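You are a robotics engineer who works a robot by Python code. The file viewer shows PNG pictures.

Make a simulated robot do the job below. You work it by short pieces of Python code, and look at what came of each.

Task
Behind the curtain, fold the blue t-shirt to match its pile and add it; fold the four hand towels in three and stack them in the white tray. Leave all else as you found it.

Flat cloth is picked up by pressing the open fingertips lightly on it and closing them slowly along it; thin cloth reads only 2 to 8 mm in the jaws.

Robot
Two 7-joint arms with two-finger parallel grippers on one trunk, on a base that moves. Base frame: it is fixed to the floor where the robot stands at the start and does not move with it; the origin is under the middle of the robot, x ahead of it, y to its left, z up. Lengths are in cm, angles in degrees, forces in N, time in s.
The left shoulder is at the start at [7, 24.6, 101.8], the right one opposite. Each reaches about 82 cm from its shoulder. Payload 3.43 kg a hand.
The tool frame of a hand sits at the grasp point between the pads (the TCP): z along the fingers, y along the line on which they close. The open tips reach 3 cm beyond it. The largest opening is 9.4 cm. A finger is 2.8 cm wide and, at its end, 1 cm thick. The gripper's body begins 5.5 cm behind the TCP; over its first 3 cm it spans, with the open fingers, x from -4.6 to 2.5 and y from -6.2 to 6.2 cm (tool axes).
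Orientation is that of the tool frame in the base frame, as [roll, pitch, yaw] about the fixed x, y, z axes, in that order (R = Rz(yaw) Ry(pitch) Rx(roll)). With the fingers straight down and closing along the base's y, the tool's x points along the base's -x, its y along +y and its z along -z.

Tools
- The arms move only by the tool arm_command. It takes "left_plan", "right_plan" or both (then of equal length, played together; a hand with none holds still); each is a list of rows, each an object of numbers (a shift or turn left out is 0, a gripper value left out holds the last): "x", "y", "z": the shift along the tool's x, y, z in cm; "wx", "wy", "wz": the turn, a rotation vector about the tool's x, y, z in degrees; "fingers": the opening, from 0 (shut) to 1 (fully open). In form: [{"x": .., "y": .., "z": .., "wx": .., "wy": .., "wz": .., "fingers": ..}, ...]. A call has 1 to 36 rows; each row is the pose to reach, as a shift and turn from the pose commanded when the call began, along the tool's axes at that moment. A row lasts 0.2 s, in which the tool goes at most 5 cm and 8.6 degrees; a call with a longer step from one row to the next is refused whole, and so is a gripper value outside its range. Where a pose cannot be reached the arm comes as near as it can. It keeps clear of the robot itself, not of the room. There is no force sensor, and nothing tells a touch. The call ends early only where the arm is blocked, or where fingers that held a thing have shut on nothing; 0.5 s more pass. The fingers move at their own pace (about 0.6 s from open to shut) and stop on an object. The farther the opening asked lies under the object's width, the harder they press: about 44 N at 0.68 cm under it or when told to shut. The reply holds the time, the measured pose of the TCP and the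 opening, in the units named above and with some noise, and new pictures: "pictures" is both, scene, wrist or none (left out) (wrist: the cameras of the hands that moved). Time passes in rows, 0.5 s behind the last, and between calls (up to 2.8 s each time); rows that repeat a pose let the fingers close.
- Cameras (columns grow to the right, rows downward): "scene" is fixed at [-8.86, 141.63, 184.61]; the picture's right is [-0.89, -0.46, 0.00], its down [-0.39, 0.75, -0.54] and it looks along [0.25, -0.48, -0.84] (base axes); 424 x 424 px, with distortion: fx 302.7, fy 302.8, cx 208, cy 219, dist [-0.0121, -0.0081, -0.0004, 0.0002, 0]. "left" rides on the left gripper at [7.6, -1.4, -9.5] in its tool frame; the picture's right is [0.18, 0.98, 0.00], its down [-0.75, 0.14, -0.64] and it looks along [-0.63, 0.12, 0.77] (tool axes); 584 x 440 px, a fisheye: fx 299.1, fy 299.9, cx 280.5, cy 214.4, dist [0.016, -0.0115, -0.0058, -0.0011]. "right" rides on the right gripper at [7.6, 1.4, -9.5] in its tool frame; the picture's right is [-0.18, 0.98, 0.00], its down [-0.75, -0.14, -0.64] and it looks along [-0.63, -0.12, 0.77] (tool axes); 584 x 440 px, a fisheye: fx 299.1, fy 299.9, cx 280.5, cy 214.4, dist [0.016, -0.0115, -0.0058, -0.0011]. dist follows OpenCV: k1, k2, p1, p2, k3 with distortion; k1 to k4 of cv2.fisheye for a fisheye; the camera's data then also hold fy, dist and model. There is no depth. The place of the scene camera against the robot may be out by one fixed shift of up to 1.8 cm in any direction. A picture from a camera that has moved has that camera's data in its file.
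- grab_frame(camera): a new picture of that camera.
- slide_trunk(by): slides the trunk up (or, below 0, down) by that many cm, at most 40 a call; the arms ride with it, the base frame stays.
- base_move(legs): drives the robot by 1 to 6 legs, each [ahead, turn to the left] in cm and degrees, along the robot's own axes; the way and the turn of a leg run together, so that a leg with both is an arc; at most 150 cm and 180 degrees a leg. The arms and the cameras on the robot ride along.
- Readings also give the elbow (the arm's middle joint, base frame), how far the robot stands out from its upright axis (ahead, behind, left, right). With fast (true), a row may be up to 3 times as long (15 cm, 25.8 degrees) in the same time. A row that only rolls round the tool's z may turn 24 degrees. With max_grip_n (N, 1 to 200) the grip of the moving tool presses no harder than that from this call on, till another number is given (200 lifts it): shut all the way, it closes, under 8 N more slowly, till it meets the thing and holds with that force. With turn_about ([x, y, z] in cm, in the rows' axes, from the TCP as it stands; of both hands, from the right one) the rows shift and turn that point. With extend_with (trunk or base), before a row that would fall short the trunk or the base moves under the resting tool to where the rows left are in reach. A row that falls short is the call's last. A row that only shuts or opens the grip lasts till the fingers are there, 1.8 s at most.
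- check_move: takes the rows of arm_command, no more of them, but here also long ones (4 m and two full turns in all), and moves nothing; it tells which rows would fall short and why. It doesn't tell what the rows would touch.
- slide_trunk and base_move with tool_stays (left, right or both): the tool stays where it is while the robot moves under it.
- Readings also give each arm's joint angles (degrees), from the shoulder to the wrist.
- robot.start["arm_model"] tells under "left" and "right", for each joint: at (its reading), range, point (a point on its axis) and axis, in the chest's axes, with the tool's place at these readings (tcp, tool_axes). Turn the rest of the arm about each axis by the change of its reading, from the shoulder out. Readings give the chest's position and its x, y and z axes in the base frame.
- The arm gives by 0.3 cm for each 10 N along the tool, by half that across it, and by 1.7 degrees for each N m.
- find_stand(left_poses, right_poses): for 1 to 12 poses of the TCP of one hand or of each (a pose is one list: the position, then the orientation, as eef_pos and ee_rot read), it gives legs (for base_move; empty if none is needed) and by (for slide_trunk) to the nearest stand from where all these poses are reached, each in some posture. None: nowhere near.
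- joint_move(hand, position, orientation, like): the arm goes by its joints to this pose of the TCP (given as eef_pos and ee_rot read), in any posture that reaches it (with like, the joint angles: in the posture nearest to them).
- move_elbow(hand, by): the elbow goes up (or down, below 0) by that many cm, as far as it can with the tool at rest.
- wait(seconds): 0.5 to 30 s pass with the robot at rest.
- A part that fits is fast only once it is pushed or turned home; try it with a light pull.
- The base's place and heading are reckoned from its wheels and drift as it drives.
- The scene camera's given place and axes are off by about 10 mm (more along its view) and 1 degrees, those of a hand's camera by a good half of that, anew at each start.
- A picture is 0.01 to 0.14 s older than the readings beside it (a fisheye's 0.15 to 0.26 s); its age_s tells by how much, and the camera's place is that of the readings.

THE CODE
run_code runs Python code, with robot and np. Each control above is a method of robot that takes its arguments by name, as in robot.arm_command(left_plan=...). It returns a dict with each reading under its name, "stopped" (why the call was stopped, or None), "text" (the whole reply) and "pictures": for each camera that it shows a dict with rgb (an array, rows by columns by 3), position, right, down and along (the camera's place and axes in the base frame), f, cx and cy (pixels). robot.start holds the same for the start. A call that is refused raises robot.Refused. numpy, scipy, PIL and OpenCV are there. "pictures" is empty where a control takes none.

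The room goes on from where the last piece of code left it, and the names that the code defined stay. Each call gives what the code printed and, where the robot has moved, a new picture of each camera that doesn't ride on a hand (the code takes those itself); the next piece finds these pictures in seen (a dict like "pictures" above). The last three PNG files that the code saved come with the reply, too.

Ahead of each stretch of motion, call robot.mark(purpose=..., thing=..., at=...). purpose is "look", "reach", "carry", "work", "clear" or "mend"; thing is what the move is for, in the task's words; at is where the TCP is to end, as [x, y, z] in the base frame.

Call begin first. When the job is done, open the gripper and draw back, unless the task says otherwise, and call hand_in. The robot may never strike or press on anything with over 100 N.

Request:
begin()

```text
The code runs in /workdir/runs/start0.
t: 0.0
left_eef_pos: [36.39, 46.07, 112.89]
left_ee_rot: [180.0, 0.1, -180.0]
left_width: 9.41
left_joint angles: [160.8, -17.5, -60.8, 93.5, 61.8, -112.1, -21.6]
left_elbow: [17.7, 18.4, 128.1]
right_eef_pos: [35.37, 5.84, 111.51]
right_ee_rot: [-180.0, 0.0, -180.0]
right_width: 9.41
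right_joint angles: [146.1, 7.0, 77.9, 83.6, 106.8, 115.7, -146.0]
right_elbow: [23.8, -25.3, 125.6]
trunk travel left (down, up): [-59.8, 24.2]
robot x, y, heading: [0.07, -0.03, 0.0]
stands out: [42.0, 27.0, 52.0, 32.0]
chest position: [0.01, 0.01, 101.79]
chest axes: [[1.0, 0.0, -0.0001], [0.0, 1.0, -0.0001], [0.0001, 0.0001, 1.0]]
at 0 s; pictures: scene
```

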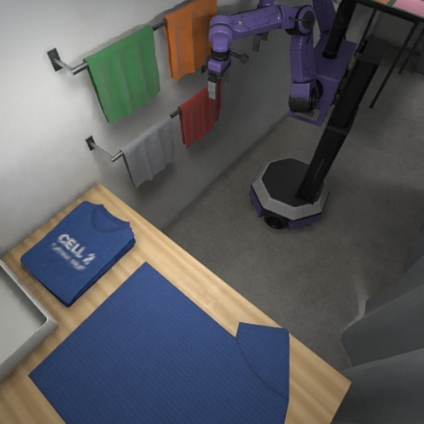

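```python
from PIL import Image
import cv2, json
print({k:(v if k not in('pictures',) else list(v.keys())) for k,v in robot.start.items()})
def save(p,name,scale=2):
    im=Image.fromarray(p['rgb']); im=im.resize((im.width*scale,im.height*scale),Image.LANCZOS); im.save(name)
P={}
for c in ['scene','left','right']:
    r=robot.grab_frame(camera=c)
    p=r['pictures'][c]; P[c]=p
    print(c,{k:v for k,v in p.items() if k!='rgb'})
    save(p,c+'.png',2)
```

```text
{'stopped': None, 'text': 't: 0.0\nleft_eef_pos: [36.39, 46.07, 112.89]\nleft_ee_rot: [180.0, 0.1, -180.0]\nleft_width: 9.41\nleft_joint angles: [160.8, -17.5, -60.8, 93.5, 61.8, -112.1, -21.6]\nleft_elbow: [17.7, 18.4, 128.1]\nright_eef_pos: [35.37, 5.84, 111.51]\nright_ee_rot: [-180.0, 0.0, -180.0]\nright_width: 9.41\nright_joint angles: [146.1, 7.0, 77.9, 83.6, 106.8, 115.7, -146.0]\nright_elbow: [23.8, -25.3, 125.6]\ntrunk travel left (down, up): [-59.8, 24.2]\nrobot x, y, heading: [0.07, -0.03, 0.0]\nstands out: [42.0, 27.0, 52.0, 32.0]\nchest position: [0.01, 0.01, 101.79]\nchest axes: [[1.0, 0.0, -0.0001], [0.0, 1.0, -0.0001], [0.0001, 0.0001, 1.0]]', 't': 0.0, 'left_eef_pos': [36.39, 46.07, 112.89], 'left_ee_rot': [180.0, 0.1, -180.0], 'left_width': 9.41, 'left_joint angles': [160.8, -17.5, -60.8, 93.5, 61.8, -112.1, -21.6], 'left_elbow': [17.7, 18.4, 128.1], 'right_eef_pos': [35.37, 5.84, 111.51], 'right_ee_rot': [-180.0, 0.0, -180.0], 'right_width': 9.41, 'right_joint angles': [146.1, 7.0, 77.9, 83.6, 106.8, 115.7, -146.0], 'right_elbow': [23.8, -25.3, 125.6], 'trunk travel left (down, up)': [-59.8, 24.2], 'robot x, y, heading': [0.07, -0.03, 0.0], 'stands out': [42.0, 27.0, 52.0, 32.0], 'chest position': [0.01, 0.01, 101.79], 'chest axes': [[1.0, 0.0, -0.0001], [0.0, 1.0, -0.0001], [0.0001, 0.0001, 1.0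]], 'pictures': ['scene', 'right', 'left'], 'arm_model': {'left': {'at': [160.83, -17.5, -60.78, 93.49, 61.82, -112.06, -21.6], 'range': [[-66.0, 170.0], [-23.0, 147.0], [-147.0, 147.0], [2.0, 144.0], [-164.0, 164.0], [-164.0, 164.0], [-172.0, 172.0]], 'point': [[6.99, 17.7, 0.01], [6.99, 24.62, 0.01], [9.71, 22.0, 7.84], [17.68, 18.38, 26.35], [24.34, 26.72, 29.39], [36.33, 46.04, 30.13], [36.34, 46.04, 24.63]], 'axis': [[0.0, -1.0, -0.0001], [-0.9446, 0.0, 0.3283], [-0.3131, 0.3008, -0.9008], [-0.7762, 0.4655, 0.4252], [-0.5272, -0.8491, -0.0327], [0.3177, -0.8055, 0.5002], [-0.0014, -0.0006, 1.0]], 'slides': [False, False, False, False, False, False, False], 'tcp': [36.36, 46.05, 11.13], 'tool_axes': [[-1.0, 0.0005, -0.0014], [0.0005, 1.0, 0.0006], [0.0014, 0.0006, -1.0]]}, 'right': {'at': [146.06, 7.04, 77.94, 83.59, 106.85, 115.67, -146.02], 'range': [[-66.0, 170.0], [-23.0, 147.0], [-147.0, 147.0], [2.0, 144.0], [-164.0, 164.0], [-164.0, 164.0], [-172.0, 172.0]], 'point': [[6.99, -17.72, 0.01], [6.99, -24.64, 0.01], [11.8, -25.7, 7.16], [23.74, -25.31, 23.8], [28.51, -15.82, 27.03], [35.35, 5.81, 28.73], [35.35, 5.81, 23.23]], 'axis': [[0.0, -1.0, -0.0001], [0.8297, 0.0001, -0.5582], [0.554, -0.1227, 0.8235], [-0.7971, 0.2073, 0.5671], [0.3006, 0.9508, 0.0749], [-0.4837, 0.7184, -0.5], [0.0, 0.0002, -1.0]], 'slides': [False, False, False, False, False, False, False], 'tcp': [35.35, 5.81, 9.73], 'tool_axes': [[-1.0, 0.0004, 0.0], [0.0004, 1.0, 0.0002], [0.0, 0.0002, -1.0]]}}}
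scene {'position': array([ -8.86, 141.63, 184.61]), 'right': array([-0.8872, -0.4614,  0.    ]), 'down': array([-0.3885,  0.747 , -0.5396]), 'along': array([ 0.249 , -0.4787, -0.8419]), 'f': 302.7, 'cx': 208.0, 'cy': 219.0, 'fy': 302.8, 'dist': array([-0.0121, -0.0081, -0.0004,  0.0002,  0.    ]), 'model': 'radial', 'age_s': 0.092}
left {'position': array([ 28.79,  44.73, 122.42]), 'right': array([-1.841e-01,  9.829e-01, -2.000e-04]), 'down': array([0.7519, 0.1409, 0.644 ]), 'along': array([ 0.633 ,  0.1184, -0.765 ]), 'f': 299.1, 'cx': 280.5, 'cy': 214.4, 'fy': 299.9, 'dist': array([ 0.016 , -0.0115, -0.0058, -0.0011]), 'model': 'fisheye', 'age_s': 0.229}
right {'position': array([ 27.75,   7.34, 121.03]), 'right': array([1.84e-01, 9.83e-01, 2.00e-04]), 'down': array([ 0.7529, -0.1411,  0.6429]), 'along': array([ 0.632 , -0.1183, -0.766 ]), 'f': 299.1, 'cx': 280.5, 'cy': 214.4, 'fy': 299.9, 'dist': array([ 0.016 , -0.0115, -0.0058, -0.0011]), 'model': 'fisheye', 'age_s': 0.194}
at 0 s; pictures: scene.png, left.png, right.png
```

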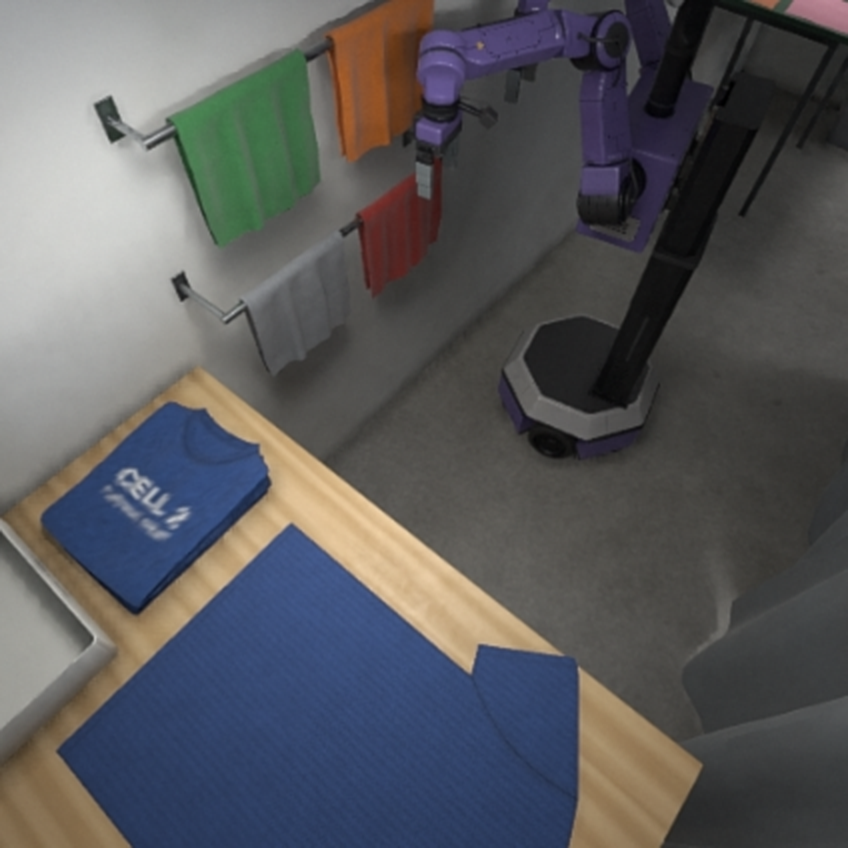

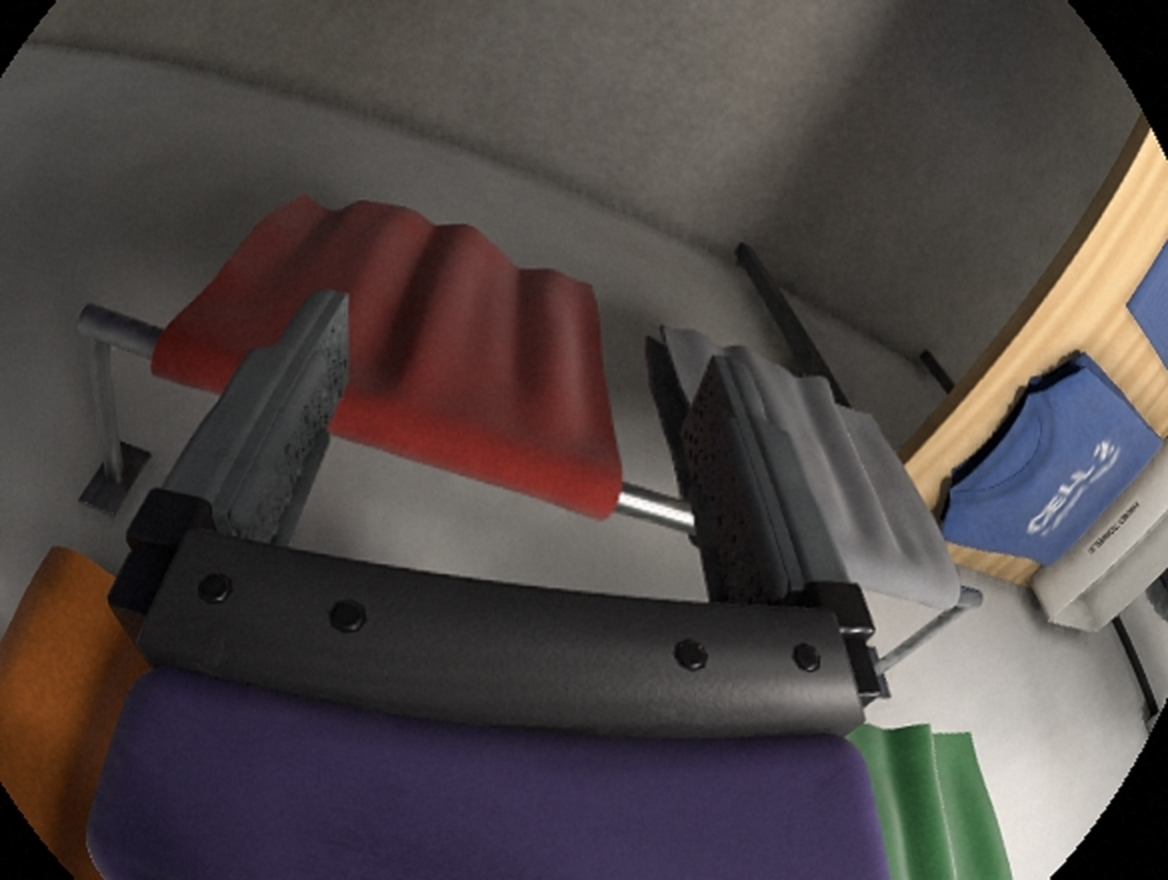

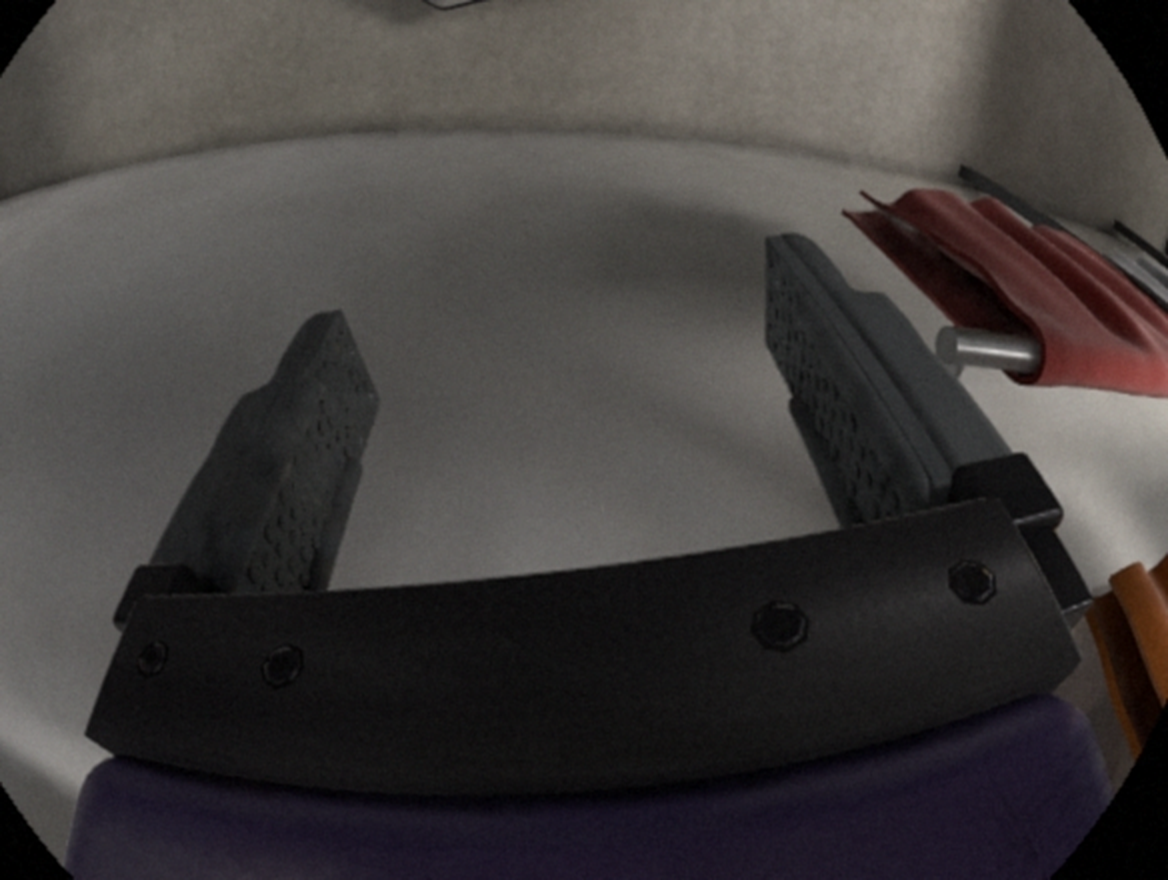

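```python
from scipy.spatial.transform import Rotation as Rot
np.set_printoptions(precision=2,suppress=True,linewidth=150)
def KD(p): return np.array([[p['f'],0,p['cx']],[0,p['fy'],p['cy']],[0,0,1.]]),np.array(p['dist'],float)
def Rc(p): return np.array([p['right'],p['down'],p['along']],float).T
def ray(p,uv):
    K,D=KD(p); uv=np.array(uv,float).reshape(-1,1,2)
    if p['model']=='fisheye':
        x=(uv[:,0,0]-K[0,2])/K[0,0]; y=(uv[:,0,1]-K[1,2])/K[1,1]
        td=np.hypot(x,y); th=td.copy()
        for _ in range(20):
            f=th*(1+D[0]*th**2+D[1]*th**4+D[2]*th**6+D[3]*th**8)-td
            df=1+3*D[0]*th**2+5*D[1]*th**4+7*D[2]*th**6+9*D[3]*th**8
            th=th-f/df
        s=np.sin(th)/np.maximum(td,1e-9)
        d=np.c_[x*s,y*s,np.cos(th)]
    else:
        n=cv2.undistortPoints(uv,K,D).reshape(-1,2); d=np.c_[n,np.ones(len(n))]
    d=d@Rc(p).T; return d/np.linalg.norm(d,axis=1,keepdims=True)
def onplane(p,uv,val,ax=2):
    d=ray(p,uv); o=np.array(p['position'],float); t=(val-o[ax])/d[:,ax]; return o+d*t[:,None]
def proj(p,X):
    X=np.array(X,float).reshape(-1,3); c=(X-np.array(p['position']))@Rc(p); K,D=KD(p)
    if p['model']=='fisheye':
        r=np.hypot(c[:,0],c[:,1]); th=np.arctan2(r,c[:,2]); td=th*(1+D[0]*th**2+D[1]*th**4+D[2]*th**6+D[3]*th**8)
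        s=td/np.maximum(r,1e-9); uv=np.c_[K[0,0]*c[:,0]*s+K[0,2],K[1,1]*c[:,1]*s+K[1,2]]
        uv[th>1.35]=-1e4; return uv
    x=c[:,0]/c[:,2]; y=c[:,1]/c[:,2]; r2=x*x+y*y; k=1+D[0]*r2+D[1]*r2**2+D[4]*r2**3
    xd=x*k+2*D[2]*x*y+D[3]*(r2+2*x*x); yd=y*k+D[2]*(r2+2*y*y)+2*D[3]*x*y
    uv=np.c_[K[0,0]*xd+K[0,2],K[1,1]*yd+K[1,2]]; uv[(c[:,2]<=0)|(r2>3)]=-1e4; return uv
def tri(*obs):
    A=np.zeros((3,3));b=np.zeros(3);L=[]
    for p,uv in obs:
        d=ray(p,uv)[0];o=np.array(p['position'],float);M=np.eye(3)-np.outer(d,d);A+=M;b+=M@o;L.append((M,o))
    X=np.linalg.solve(A,b); return X,np.array([np.linalg.norm(M@(X-o)) for M,o in L])
def crop(p,box,name,s=4,gain=1.0,grid=20):
    x0,y0,x1,y1=box; a=np.clip(p['rgb'][y0:y1,x0:x1].astype(float)*gain,0,255).astype(np.uint8)
    a=cv2.resize(a,None,fx=s,fy=s,interpolation=cv2.INTER_CUBIC)
    for u in range((x0//grid+1)*grid,x1,grid):
        X=int((u-x0+.5)*s); cv2.line(a,(X,0),(X,8),(255,255,0),1); cv2.putText(a,str(u),(X-12,20),0,.4,(255,255,0),1)
    for v in range((y0//grid+1)*grid,y1,grid):
        Y=int((v-y0+.5)*s); cv2.line(a,(0,Y),(8,Y),(255,255,0),1); cv2.putText(a,str(v),(10,Y+4),0,.4,(255,255,0),1)
    Image.fromarray(a).save(name)
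S=P['scene'];L=P['left'];R=P['right']
h=lambda u,v:(u/2-.25,v/2-.25)
print('table corner?',tri((S,h(198,367)),(L,h(1030,585))))
print('lower rail end',tri((S,h(226,319)),(L,h(975,598))))
print('lower rail mount',tri((S,h(180,286)),(L,h(878,672))))
print('lower rail other end',tri((R,h(945,347)),(L,h(88,320))))
print('shirt corner',tri((S,h(291,523)),(L,h(1128,305))))
print('pile corner',tri((S,h(170,402)),(L,h(943,535))))
print('wall/floor',onplane(S,[h(330,462),h(570,235)],0))
print(onplane(R,[h(20,197),h(500,130),h(950,165)],0))
crop(S,(0,0,230,230),'a.png',5,1.3)
crop(S,(200,0,424,224),'b.png',5,2)
crop(S,(200,200,424,424),'c.png',5,1.6)
```

```text
table corner? (array([59.92, 96.98, 97.92]), array([0.13, 0.13]))
lower rail end (array([ 60.04,  86.68, 100.09]), array([0.55, 0.55]))
lower rail mount (array([ 72.98,  84.14, 100.22]), array([0.92, 0.92]))
lower rail other end (array([ 43.81,  22.79, 100.28]), array([0.45, 0.45]))
shirt corner (array([ 34.62, 109.79,  79.76]), array([0.17, 0.17]))
pile corner (array([69.94, 99.81, 83.2 ]), array([0.56, 0.56]))
wall/floor [[ 68.32  59.53   0.  ]
 [ 34.31 -95.31   0.  ]]
[[  20.25 -140.22    0.  ]
 [  49.54   -9.11    0.  ]
 [  66.89   90.      0.  ]]
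at 0 s; pictures: a.png, b.png, c.png
```

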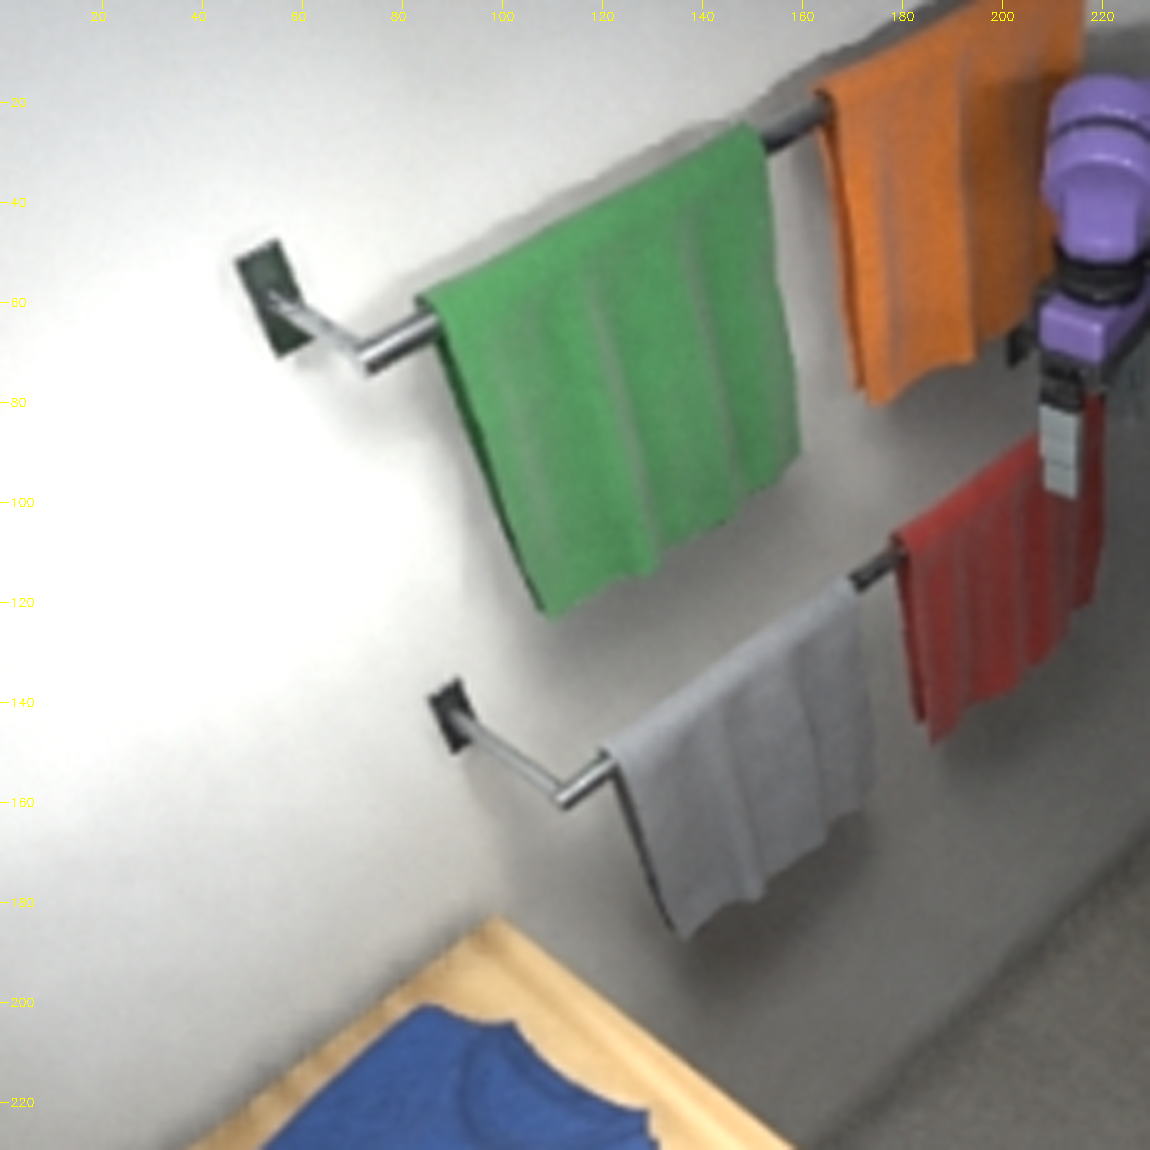

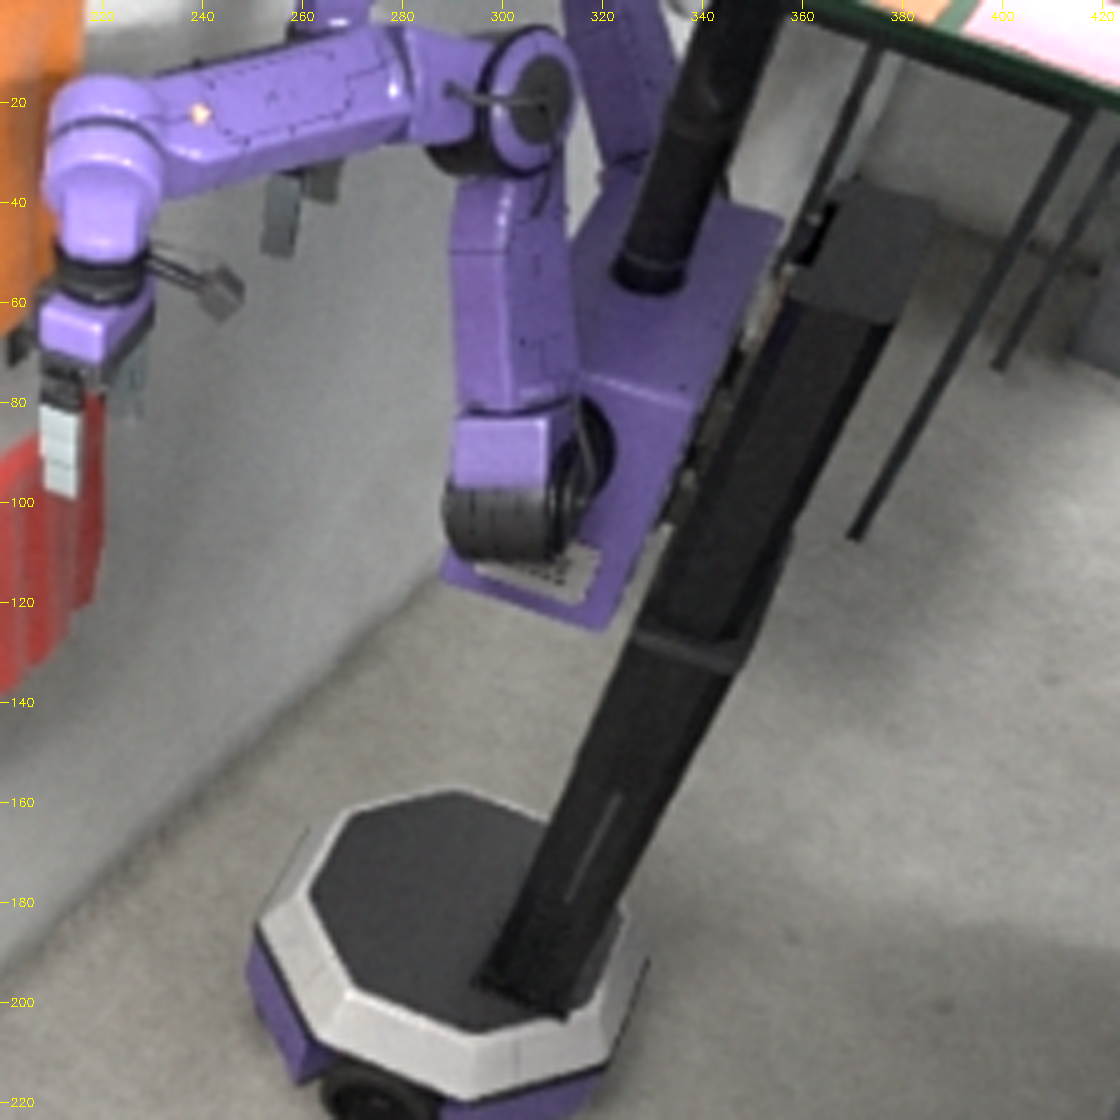

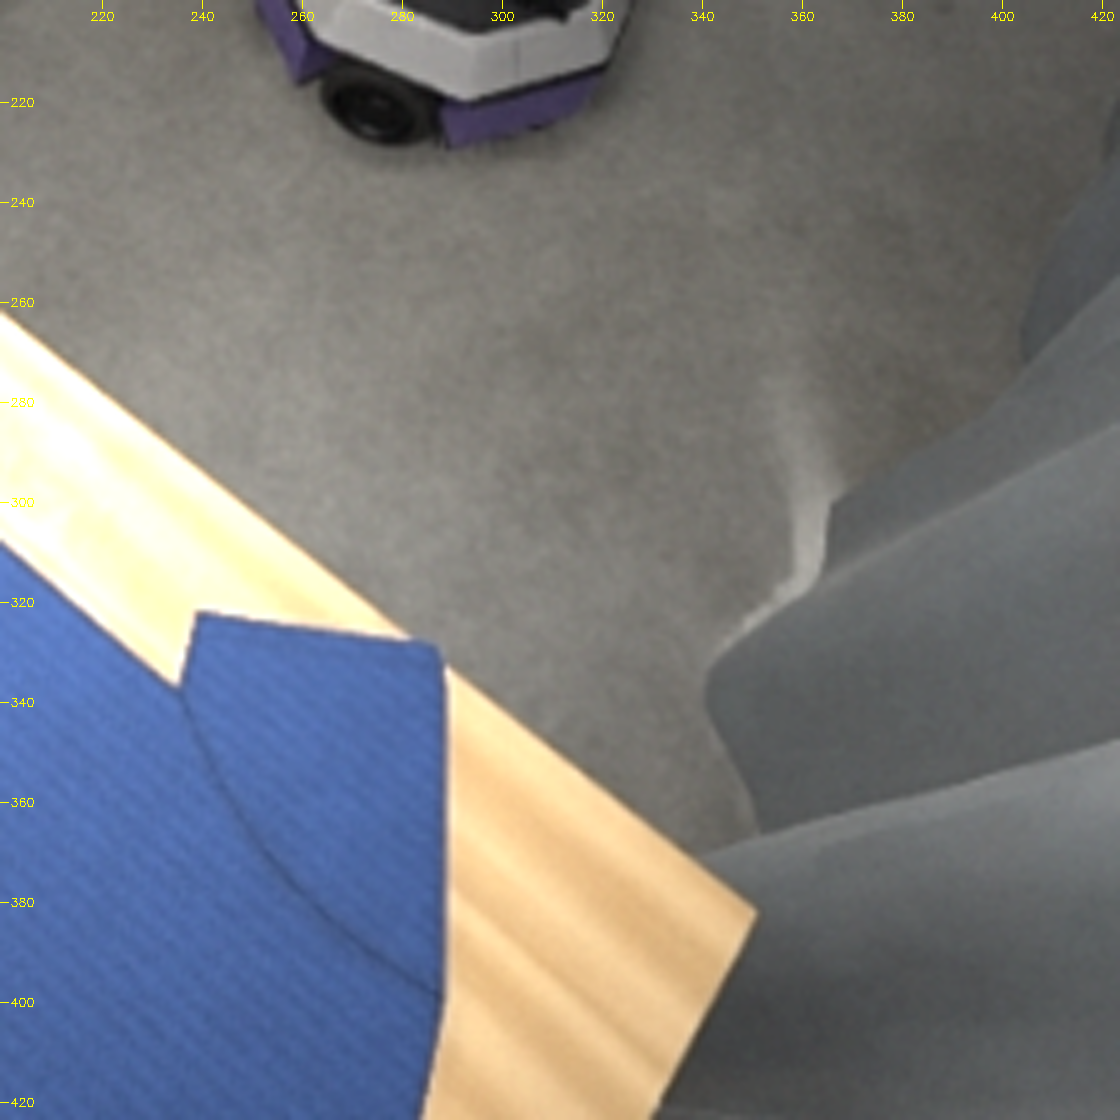

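```python
def ortho(p,z,box,name=None,s=8,ang=0,gain=1.0,grid=10,ret=False):
    # box in a frame rotated by ang about z : (u0,u1,v0,v1); image right=+u, up=+v
    u0,u1,v0,v1=box
    U,V=np.meshgrid(np.arange(u0,u1,1/s),np.arange(v1,v0,-1/s))
    c,sn=np.cos(np.radians(ang)),np.sin(np.radians(ang))
    X=np.c_[(c*U-sn*V).ravel(),(sn*U+c*V).ravel(),np.full(U.size,z)]
    uv=proj(p,X).astype(np.float32)
    a=cv2.remap(p['rgb'],uv[:,0].reshape(U.shape),uv[:,1].reshape(U.shape),cv2.INTER_CUBIC)
    raw=a.copy()
    a=np.clip(a.astype(float)*gain,0,255).astype(np.uint8)
    if grid:
        o=a.copy()
        for u in np.arange(np.ceil(u0/grid)*grid,u1,grid):
            x=int(round((u-u0)*s)); cv2.line(o,(x,0),(x,a.shape[0]),(255,255,0),1)
        for v in np.arange(np.ceil(v0/grid)*grid,v1,grid):
            y=int(round((v1-v)*s)); cv2.line(o,(0,y),(a.shape[1],y),(255,255,0),1)
        a=cv2.addWeighted(a,.75,o,.25,0)
        for u in np.arange(np.ceil(u0/grid)*grid,u1,grid):
            x=int(round((u-u0)*s)); cv2.putText(a,'%g'%u,(x+2,12),0,.45,(255,60,60),1)
        for v in np.arange(np.ceil(v0/grid)*grid,v1,grid):
            y=int(round((v1-v)*s)); cv2.putText(a,'%g'%v,(2,y-2),0,.45,(255,60,60),1)
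    if name: Image.fromarray(a).save(name)
    return raw if ret else a
print(onplane(S,[h(198,367),h(702,767),h(665,845),h(2,517)],79.7))
ortho(S,79.7,(-80,65,80,200),'a.png',8,-14)
ortho(L,79.7,(-80,65,80,200),'b.png',8,-14)
ortho(S,0,(-150,80,-220,180),'c.png',3,-14,1.6,grid=20);
```

```text
[[ 74.17  87.68  79.7 ]
 [-44.44 114.95  79.7 ]
 [-42.12 127.49  79.7 ]
 [ 84.35 134.47  79.7 ]]
at 0 s; pictures: a.png, b.png, c.png
```

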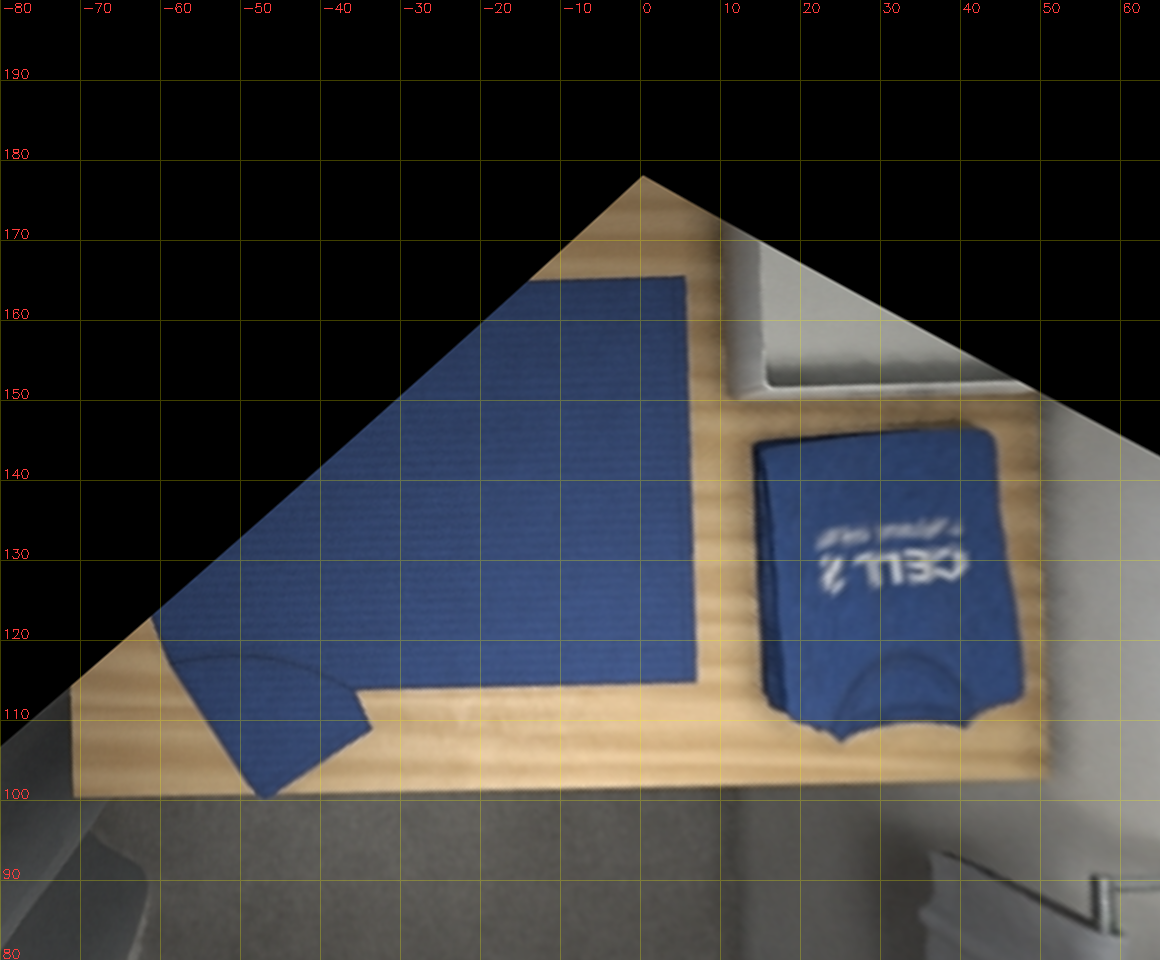

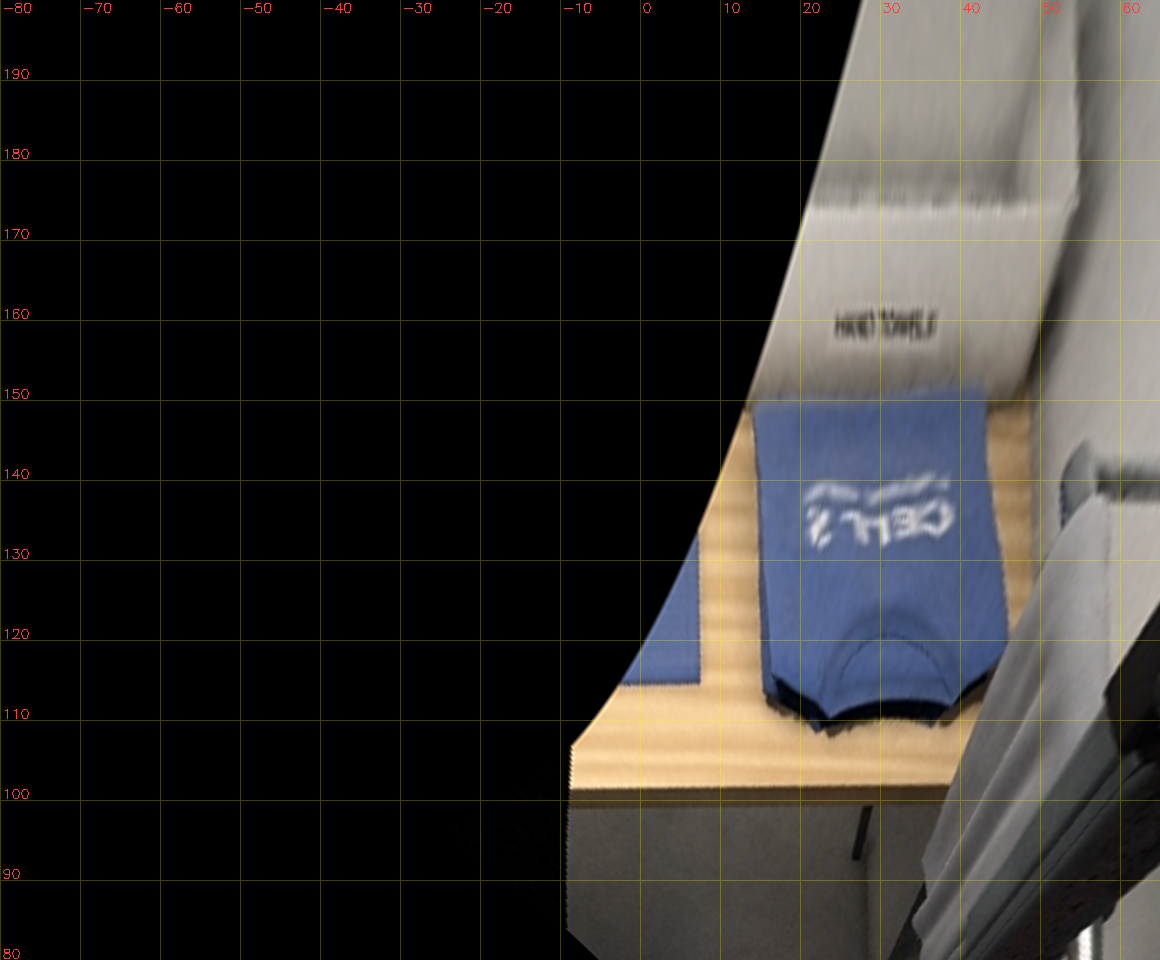

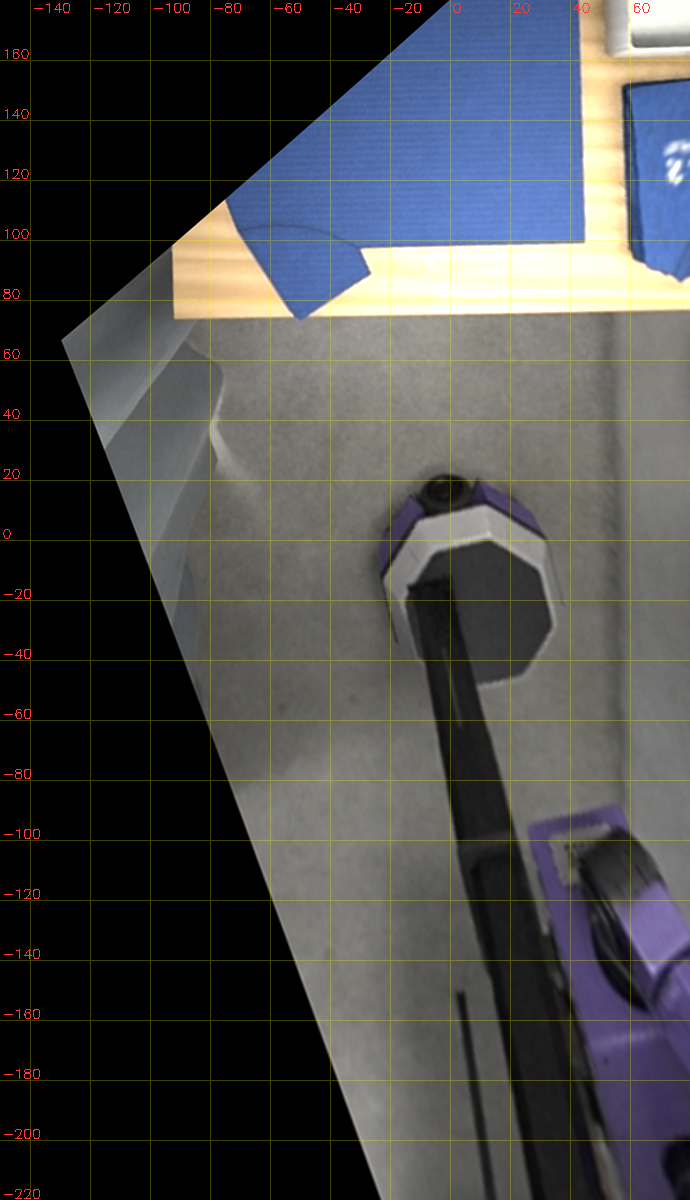

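```python
from scipy.optimize import least_squares
AM=robot.start['arm_model']
def fk(hand,q,pts=False):
    m=AM[hand]; Rm=np.eye(3); t=np.zeros(3); PP=[]; AA=[]
    for i in range(7):
        p=np.array(m['point'][i]); a=np.array(m['axis'][i]); a=a/np.linalg.norm(a)
        PP.append(Rm@p+t); AA.append(Rm@a)
        Ri=Rot.from_rotvec(a*np.radians(q[i]-m['at'][i])).as_matrix()
        t=Rm@(p-Ri@p)+t; Rm=Rm@Ri
    X=Rm@np.array(m['tcp'])+t; T=Rm@np.array(m['tool_axes']).T
    return (X,T,np.array(PP),np.array(AA)) if pts else (X,T)
for hnd in['left','right']:
    X,T,PP,AA=fk(hnd,[0,0,0,0,0,0,0],True); print(hnd,X,'\n',T,'\n',np.c_[PP,AA])
for y in (14,16,17.7):
    print(y,onplane(S,[(288,115),(320,125.5),(338,80),(314,74)],y,1))
print('column',onplane(S,[(327,127),(347,134),(358,60),(377,64)],5,1))
print('base',onplane(S,[(259,216),(289,229),(318,220),(249,195)],3))
crop(L,(430,130,584,330),'a.png',6,1.0)
crop(S,(0,180,160,380),'b.png',6,1.3)
```

```text
left [  7.    24.63 -81.38] 
 [[-1.  0.  0.]
 [ 0.  1.  0.]
 [-0.  0. -1.]] 
 [[  6.99  17.7    0.01   0.    -1.    -0.  ]
 [  6.99  24.62   0.01   1.     0.     0.  ]
 [  6.99  24.62  -8.68  -0.    -0.     1.  ]
 [  4.02  24.62 -28.94   0.     1.     0.  ]
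 [  6.99  24.62 -39.63  -0.    -0.     1.  ]
 [  6.99  24.63 -62.38  -0.    -0.87   0.5 ]
 [  6.99  24.63 -67.88  -0.    -0.     1.  ]]
right [  7.   -24.64 -81.39] 
 [[-1. -0.  0.]
 [-0.  1.  0.]
 [-0.  0. -1.]] 
 [[  6.99 -17.72   0.01   0.    -1.    -0.  ]
 [  6.99 -24.64   0.01  -1.     0.    -0.  ]
 [  6.99 -24.63  -8.67   0.     0.    -1.  ]
 [  4.03 -24.63 -28.94   0.     1.     0.  ]
 [  7.   -24.64 -39.64   0.     0.    -1.  ]
 [  7.   -24.64 -62.39   0.    -0.87  -0.5 ]
 [  7.   -24.63 -67.89   0.     0.    -1.  ]]
14 [[ 13.12  14.    86.99]
 [ -3.05  14.    86.86]
 [ -3.22  14.   110.61]
 [  6.93  14.   110.31]]
16 [[ 12.77  16.    88.52]
 [ -3.14  16.    88.39]
 [ -3.31  16.   111.77]
 [  6.68  16.   111.48]]
17.7 [[ 12.48  17.7   89.82]
 [ -3.22  17.7   89.69]
 [ -3.38  17.7  112.76]
 [  6.47  17.7  112.47]]
column [[ -6.16   5.    80.39]
 [-16.51   5.    80.08]
 [ -7.44   5.   115.78]
 [-14.96   5.   116.17]]
base [[ 13.57  19.22   3.  ]
 [ -9.17  19.63   3.  ]
 [-25.05   2.98   3.  ]
 [ 27.41   5.18   3.  ]]
at 0 s; pictures: a.png, b.png
```

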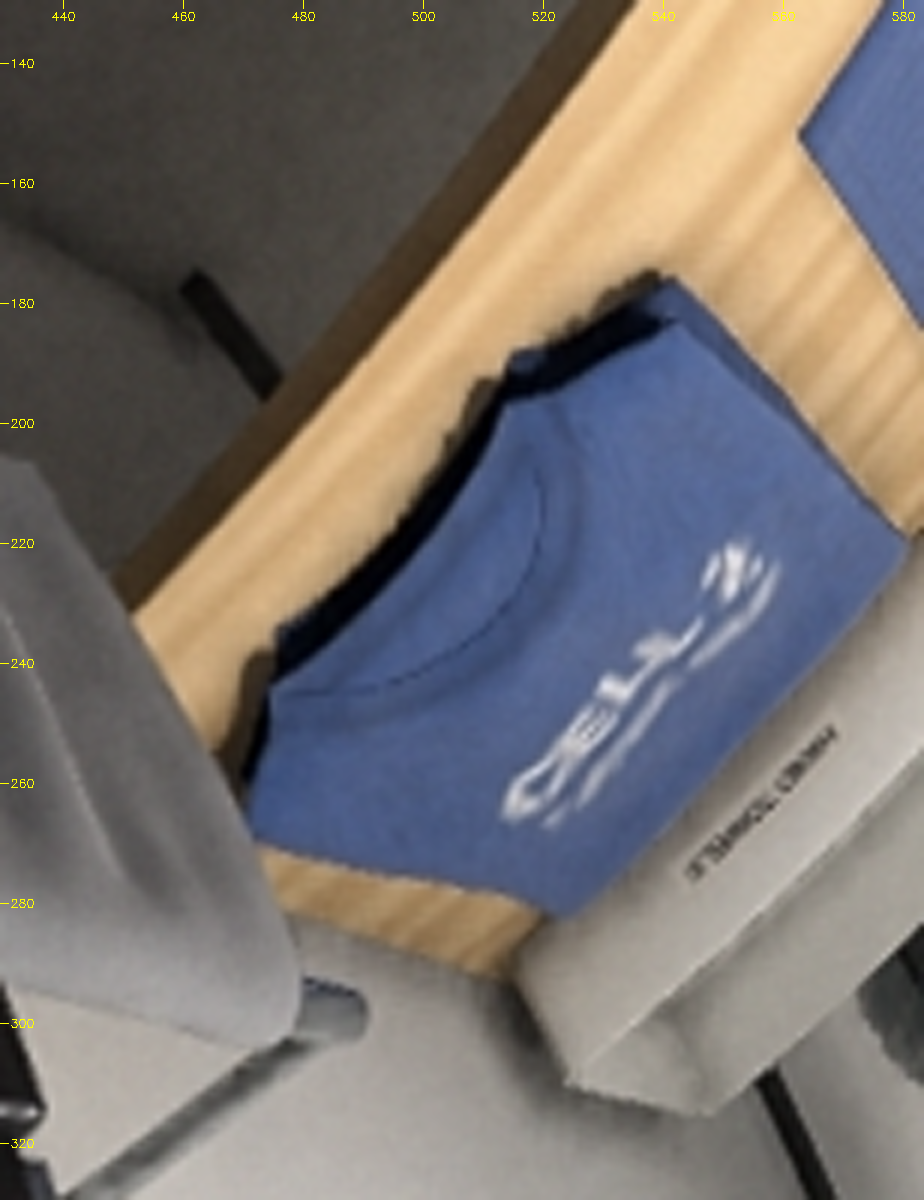

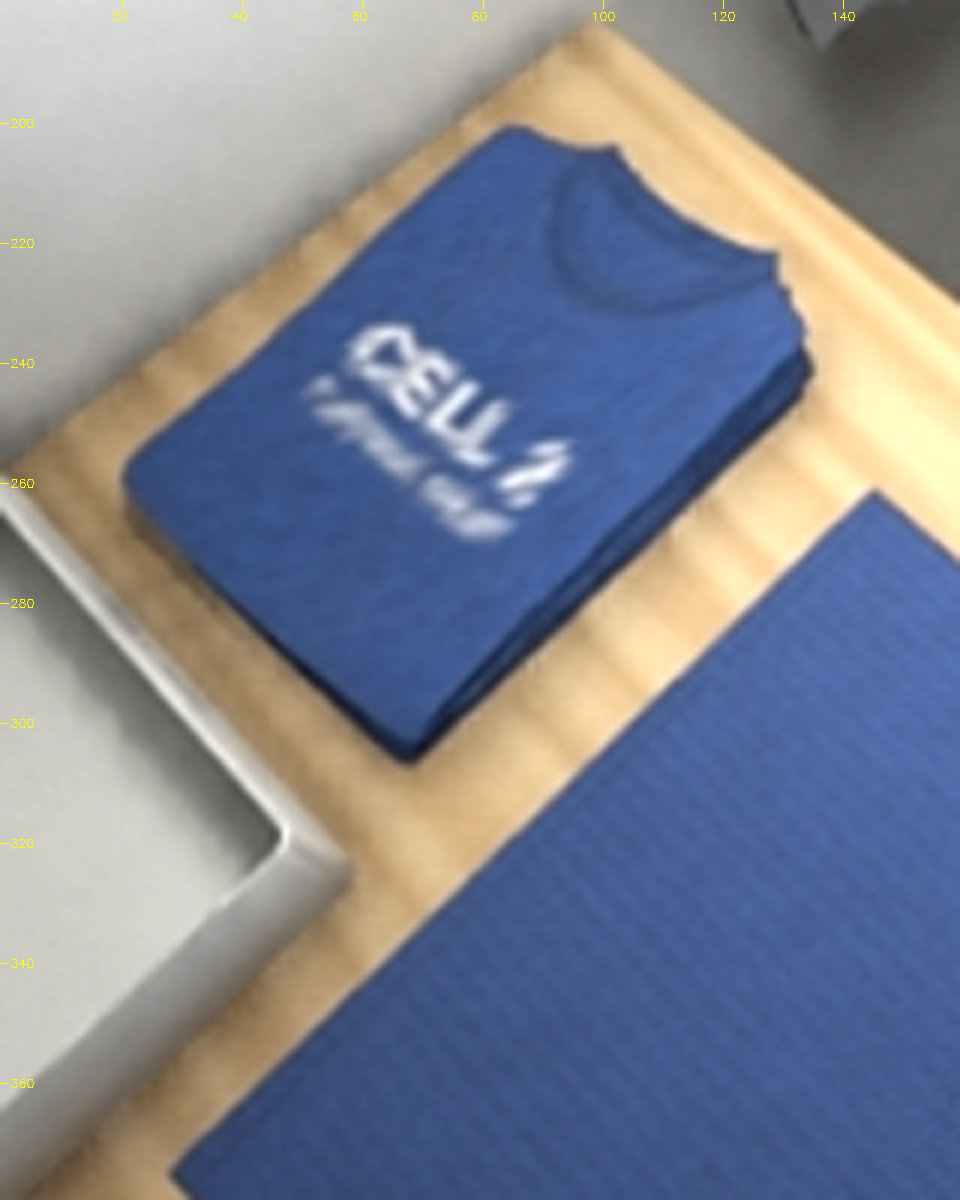

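```python
from scipy.spatial.transform import Slerp
from scipy.interpolate import PchipInterpolator
ANG=-13.3
def Rz(a): return Rot.from_euler('z',a,degrees=True).as_matrix()
W={'R':Rz(ANG),'t':np.zeros(3)}   # room -> odometry frame
def r2b(X): return np.array(X,float)@W['R'].T+W['t']
def b2r(X): return (np.array(X,float)-W['t'])@W['R']
def roomcam(p):
    q=dict(p); q['position']=b2r(p['position'])
    for k in('right','down','along'): q[k]=np.array(p[k])@W['R']
    return q
ST=dict(robot.start)
CMD={}
def meas(hn):
    return b2r(ST[hn+'_eef_pos']), W['R'].T@Rot.from_euler('xyz',ST[hn+'_ee_rot'],degrees=True).as_matrix()
def sync(hs=('left','right')):
    for hn in hs:
        X,T=meas(hn); CMD[hn]=[X,T,CMD[hn][2] if hn in CMD else 9.4]
sync()
def upd(r):
    for k,v in r.items():
        if k!='pictures': ST[k]=v
def basepose():
    x,y,th=ST['robot x, y, heading']; p=b2r([x,y,0]); return p[0],p[1],th-np.degrees(np.arctan2(W['R'][1,0],W['R'][0,0]))
def ori(head,pitch=0,roll=0):
    # head: room direction in which the hand camera looks (= -tool x) ; pitch>0 : fingers point that way; roll>0: fingers point to its left
    return Rz(head)@Rot.from_euler('y',-pitch,degrees=True).as_matrix()@Rot.from_euler('x',roll,degrees=True).as_matrix()@np.diag([-1.,1,-1])
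def status():
    print('t',ST['t'],'stopped',ST['stopped'],'base',np.array(basepose()),'chest z',ST['chest position'][2],'out',ST['stands out'])
    for hn in('left','right'):
        X,T=meas(hn); print(' ',hn,X,'err',X-CMD[hn][0],'rot err %.1f'%np.degrees(Rot.from_matrix(T.T@CMD[hn][1]).magnitude()),'w',ST[hn+'_width'],'elbow',b2r(ST[hn+'_elbow']),'q',np.array(ST[hn+'_joint angles']).round(0))
def path(hn,wps,start=None):
    # wps: list of (n_rows, pos, R, width); smooth monotone interpolation
    X0,T0,w0=start or CMD[hn]
    ts=[0];Xs=[X0];Ts=[T0];ws=[w0]
    for n,X,T,w in wps:
        ts.append(ts[-1]+n); Xs.append(Xs[-1] if X is None else np.array(X,float)); Ts.append(Ts[-1] if T is None else T); ws.append(ws[-1] if w is None else w)
    tt=np.arange(1,ts[-1]+1)
    XX=PchipInterpolator(ts,np.array(Xs))(tt); TT=Slerp(ts,Rot.from_matrix(np.array(Ts)))(tt).as_matrix(); ww=np.interp(tt,ts,ws)
    return [[XX[i],TT[i],ww[i]] for i in range(len(tt))]
def torows(hn,pl,ref=None):
    X0,T0,_=ref or CMD[hn]; rows=[]
    for X,T,w in pl:
        d=T0.T@(X-X0); rv=np.degrees(Rot.from_matrix(T0.T@T).as_rotvec())
        rows.append(dict(x=float(d[0]),y=float(d[1]),z=float(d[2]),wx=float(rv[0]),wy=float(rv[1]),wz=float(rv[2]),fingers=float(np.clip(w/9.4,0,1))))
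    return rows
def steps(hn,pl):
    a=[CMD[hn]]+pl
    return max(np.linalg.norm(a[i+1][0]-a[i][0]) for i in range(len(pl))),max(np.degrees(Rot.from_matrix(a[i][1].T@a[i+1][1]).magnitude()) for i in range(len(pl)))
def check(left=None,right=None):
    kw={}
    for hn,pl in(('left',left),('right',right)):
        if pl: 
            print(hn,len(pl),'rows, max step %.1f cm %.1f deg'%steps(hn,pl))
            if len(pl)>36: pl=[pl[int(round(i))] for i in np.linspace(0,len(pl)-1,36)]
            kw[hn+'_plan']=torows(hn,pl)
    r=robot.check_move(**kw); print(r['text'][:900]); return r
def go(left=None,right=None,quiet=False,**kw):
    n=len(left or right)
    for i in range(0,n,36):
        a={}
        for hn,pl in(('left',left),('right',right)):
            if pl: a[hn+'_plan']=torows(hn,pl[i:i+36])
        r=robot.arm_command(**a,**kw); upd(r)
        for hn,pl in(('left',left),('right',right)):
            if pl: CMD[hn]=list(pl[i:i+36][-1])
        if r['stopped']:
            print('STOPPED',r['text']); status(); sync([hn for hn,pl in(('left',left),('right',right)) if pl]); return False
    if not quiet: status()
    return True
def drive(legs,**kw):
    r=robot.base_move(legs=[[float(a),float(b)] for a,b in legs],**kw); upd(r); sync(); status()
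    if r['stopped']: print(r['text'])
    return r['stopped'] is None
def mark(purpose,thing,at): robot.mark(purpose=purpose,thing=thing,at=[float(x) for x in r2b(at)])
HIST=[]
def snap(c,n=3):
    ps=[robot.grab_frame(camera=c)['pictures'][c] for _ in range(n)]
    p=dict(ps[-1]); p['rgb']=np.mean([q['rgb'].astype(float) for q in ps],0).round().astype(np.uint8)
    p=roomcam(p); p['cam']=c
    if c!='scene': p['tool']=meas(c)
    HIST.append(p); return p
def show(p,name,s=2,gain=1.0):
    a=np.clip(p['rgb'].astype(float)*gain,0,255).astype(np.uint8)
    Image.fromarray(cv2.resize(a,None,fx=s,fy=s,interpolation=cv2.INTER_CUBIC)).save(name)
S0,L0,R0=snap('scene',6),snap('left',6),snap('right',6)
status()
def simlegs(b,legs):
    x,y,th=b; out=[(x,y,th)]
    for d,a in legs:
        for i in range(20):
            th+=a/40; x+=d/20*np.cos(np.radians(th)); y+=d/20*np.sin(np.radians(th)); th+=a/40; out.append((x,y,th))
    return np.array(out)
tr=simlegs(basepose(),[[0,106.3],[75.3,-29.6]]); print(tr[-1])
for nm,pt in dict(lh=(33,25),rh=(35.4,5.8),relb=(23.8,-25.3),rsh=(7,-27),back=(-22,0),lsh=(7,27)).items():
    q=np.array([np.array([x,y])+Rz(th)[:2,:2]@pt for x,y,th in tr]); print(nm,q[::4].round(0).tolist())
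print('tray rim',tri((S0,(47,319)),(L0,(583,222))) )
print('pile print',tri((S0,(60.5,237)),(L0,(515,264))),tri((S0,(92,256)),(L0,(553,222))))
print('pile collar',tri((S0,(101.5,204)),(L0,(474.5,245))),tri((S0,(128.5,222)),(L0,(514,197))))
print('pile far',tri((S0,(20.5,259)),(L0,(523,282))),tri((S0,(68,304)),(L0,(580,219))))
```

```text
t 0.0 stopped None base [ 0.08 -0.01 13.3 ] chest z 101.79 out [42.0, 27.0, 52.0, 32.0]
  left [ 24.82  53.21 112.89] err [0. 0. 0.] rot err 0.0 w 9.41 elbow [ 12.99  21.98 128.1 ] q [ 161.  -18.  -61.   94.   62. -112.  -22.]
  right [ 33.08  13.82 111.51] err [0. 0. 0.] rot err 0.0 w 9.41 elbow [ 28.98 -19.15 125.6 ] q [ 146.    7.   78.   84.  107.  116. -146.]
[-18.95  71.98  90.  ]
lh [[26.0, 32.0], [13.0, 39.0], [-2.0, 41.0], [-17.0, 38.0], [-29.0, 29.0], [-38.0, 16.0], [-43.0, 34.0], [-46.0, 51.0], [-47.0, 69.0], [-46.0, 87.0], [-44.0, 105.0]]
rh [[33.0, 14.0], [26.0, 25.0], [15.0, 33.0], [2.0, 36.0], [-11.0, 34.0], [-22.0, 28.0], [-26.0, 44.0], [-28.0, 59.0], [-29.0, 76.0], [-28.0, 92.0], [-25.0, 107.0]]
relb [[29.0, -19.0], [34.0, -7.0], [34.0, 5.0], [30.0, 18.0], [22.0, 27.0], [10.0, 33.0], [7.0, 45.0], [5.0, 58.0], [4.0, 71.0], [5.0, 83.0], [6.0, 96.0]]
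rsh [[13.0, -25.0], [21.0, -18.0], [26.0, -9.0], [28.0, 1.0], [26.0, 11.0], [20.0, 19.0], [15.0, 31.0], [12.0, 42.0], [9.0, 54.0], [8.0, 67.0], [8.0, 79.0]]
back [[-21.0, -5.0], [-18.0, -12.0], [-12.0, -18.0], [-5.0, -21.0], [3.0, -22.0], [11.0, -19.0], [2.0, -7.0], [-5.0, 7.0], [-11.0, 21.0], [-16.0, 35.0], [-19.0, 50.0]]
lsh [[1.0, 28.0], [-9.0, 26.0], [-18.0, 21.0], [-25.0, 13.0], [-28.0, 3.0], [-27.0, -7.0], [-34.0, 9.0], [-40.0, 26.0], [-44.0, 43.0], [-46.0, 61.0], [-46.0, 79.0]]
tray rim (array([ 16.49, 151.16,  80.21]), array([0.97, 0.97]))
pile print (array([ 39.09, 129.81,  82.37]), array([0.31, 0.31])) (array([ 22.83, 126.88,  83.22]), array([0.24, 0.24]))
pile collar (array([ 39.9 , 109.28,  81.61]), array([0.47, 0.47])) (array([ 24.91, 107.72,  81.55]), array([0.27, 0.27]))
pile far (array([ 43.58, 145.23,  81.54]), array([0.01, 0.01])) (array([ 15.96, 143.59,  81.28]), array([0.07, 0.07]))
at 0 s; pictures: none, as the robot has not moved
```

```python
tgt=b2r([33,24,114])
pl=path('left',[(7,tgt,None,4.5)])
check(left=pl)
mark('reach','blue t-shirt',[-46,104,100])
go(left=pl)
```

```text
left 7 rows, max step 3.2 cm 0.0 deg
left hand would fall short: row 2, 3, 4, 5, 6, 7 (row 2: the arm would meet the robot's body; short by 3.2 cm and 0.0 degrees; another posture of the arm reaches the last pose; with extend_with the robot looks for a place from which the rows are in reach)
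t 1.3 stopped None base [ 0.08 -0.01 13.3 ] chest z 101.77 out [41.0, 27.0, 48.0, 32.0]
  left [ 25.08  50.06 113.  ] err [-1.52 19.11 -1.  ] rot err 0.0 w 7.99 elbow [ 10.37  20.02 128.8 ] q [ 168.  -20.  -53.   98.   57. -110.  -17.]
  right [ 33.09  13.87 111.49] err [ 0.01  0.05 -0.02] rot err 0.0 w 9.41 elbow [ 28.98 -19.15 125.6 ] q [ 146.    7.   78.   84.  107.  116. -146.]
at 1 s; pictures: scene
```

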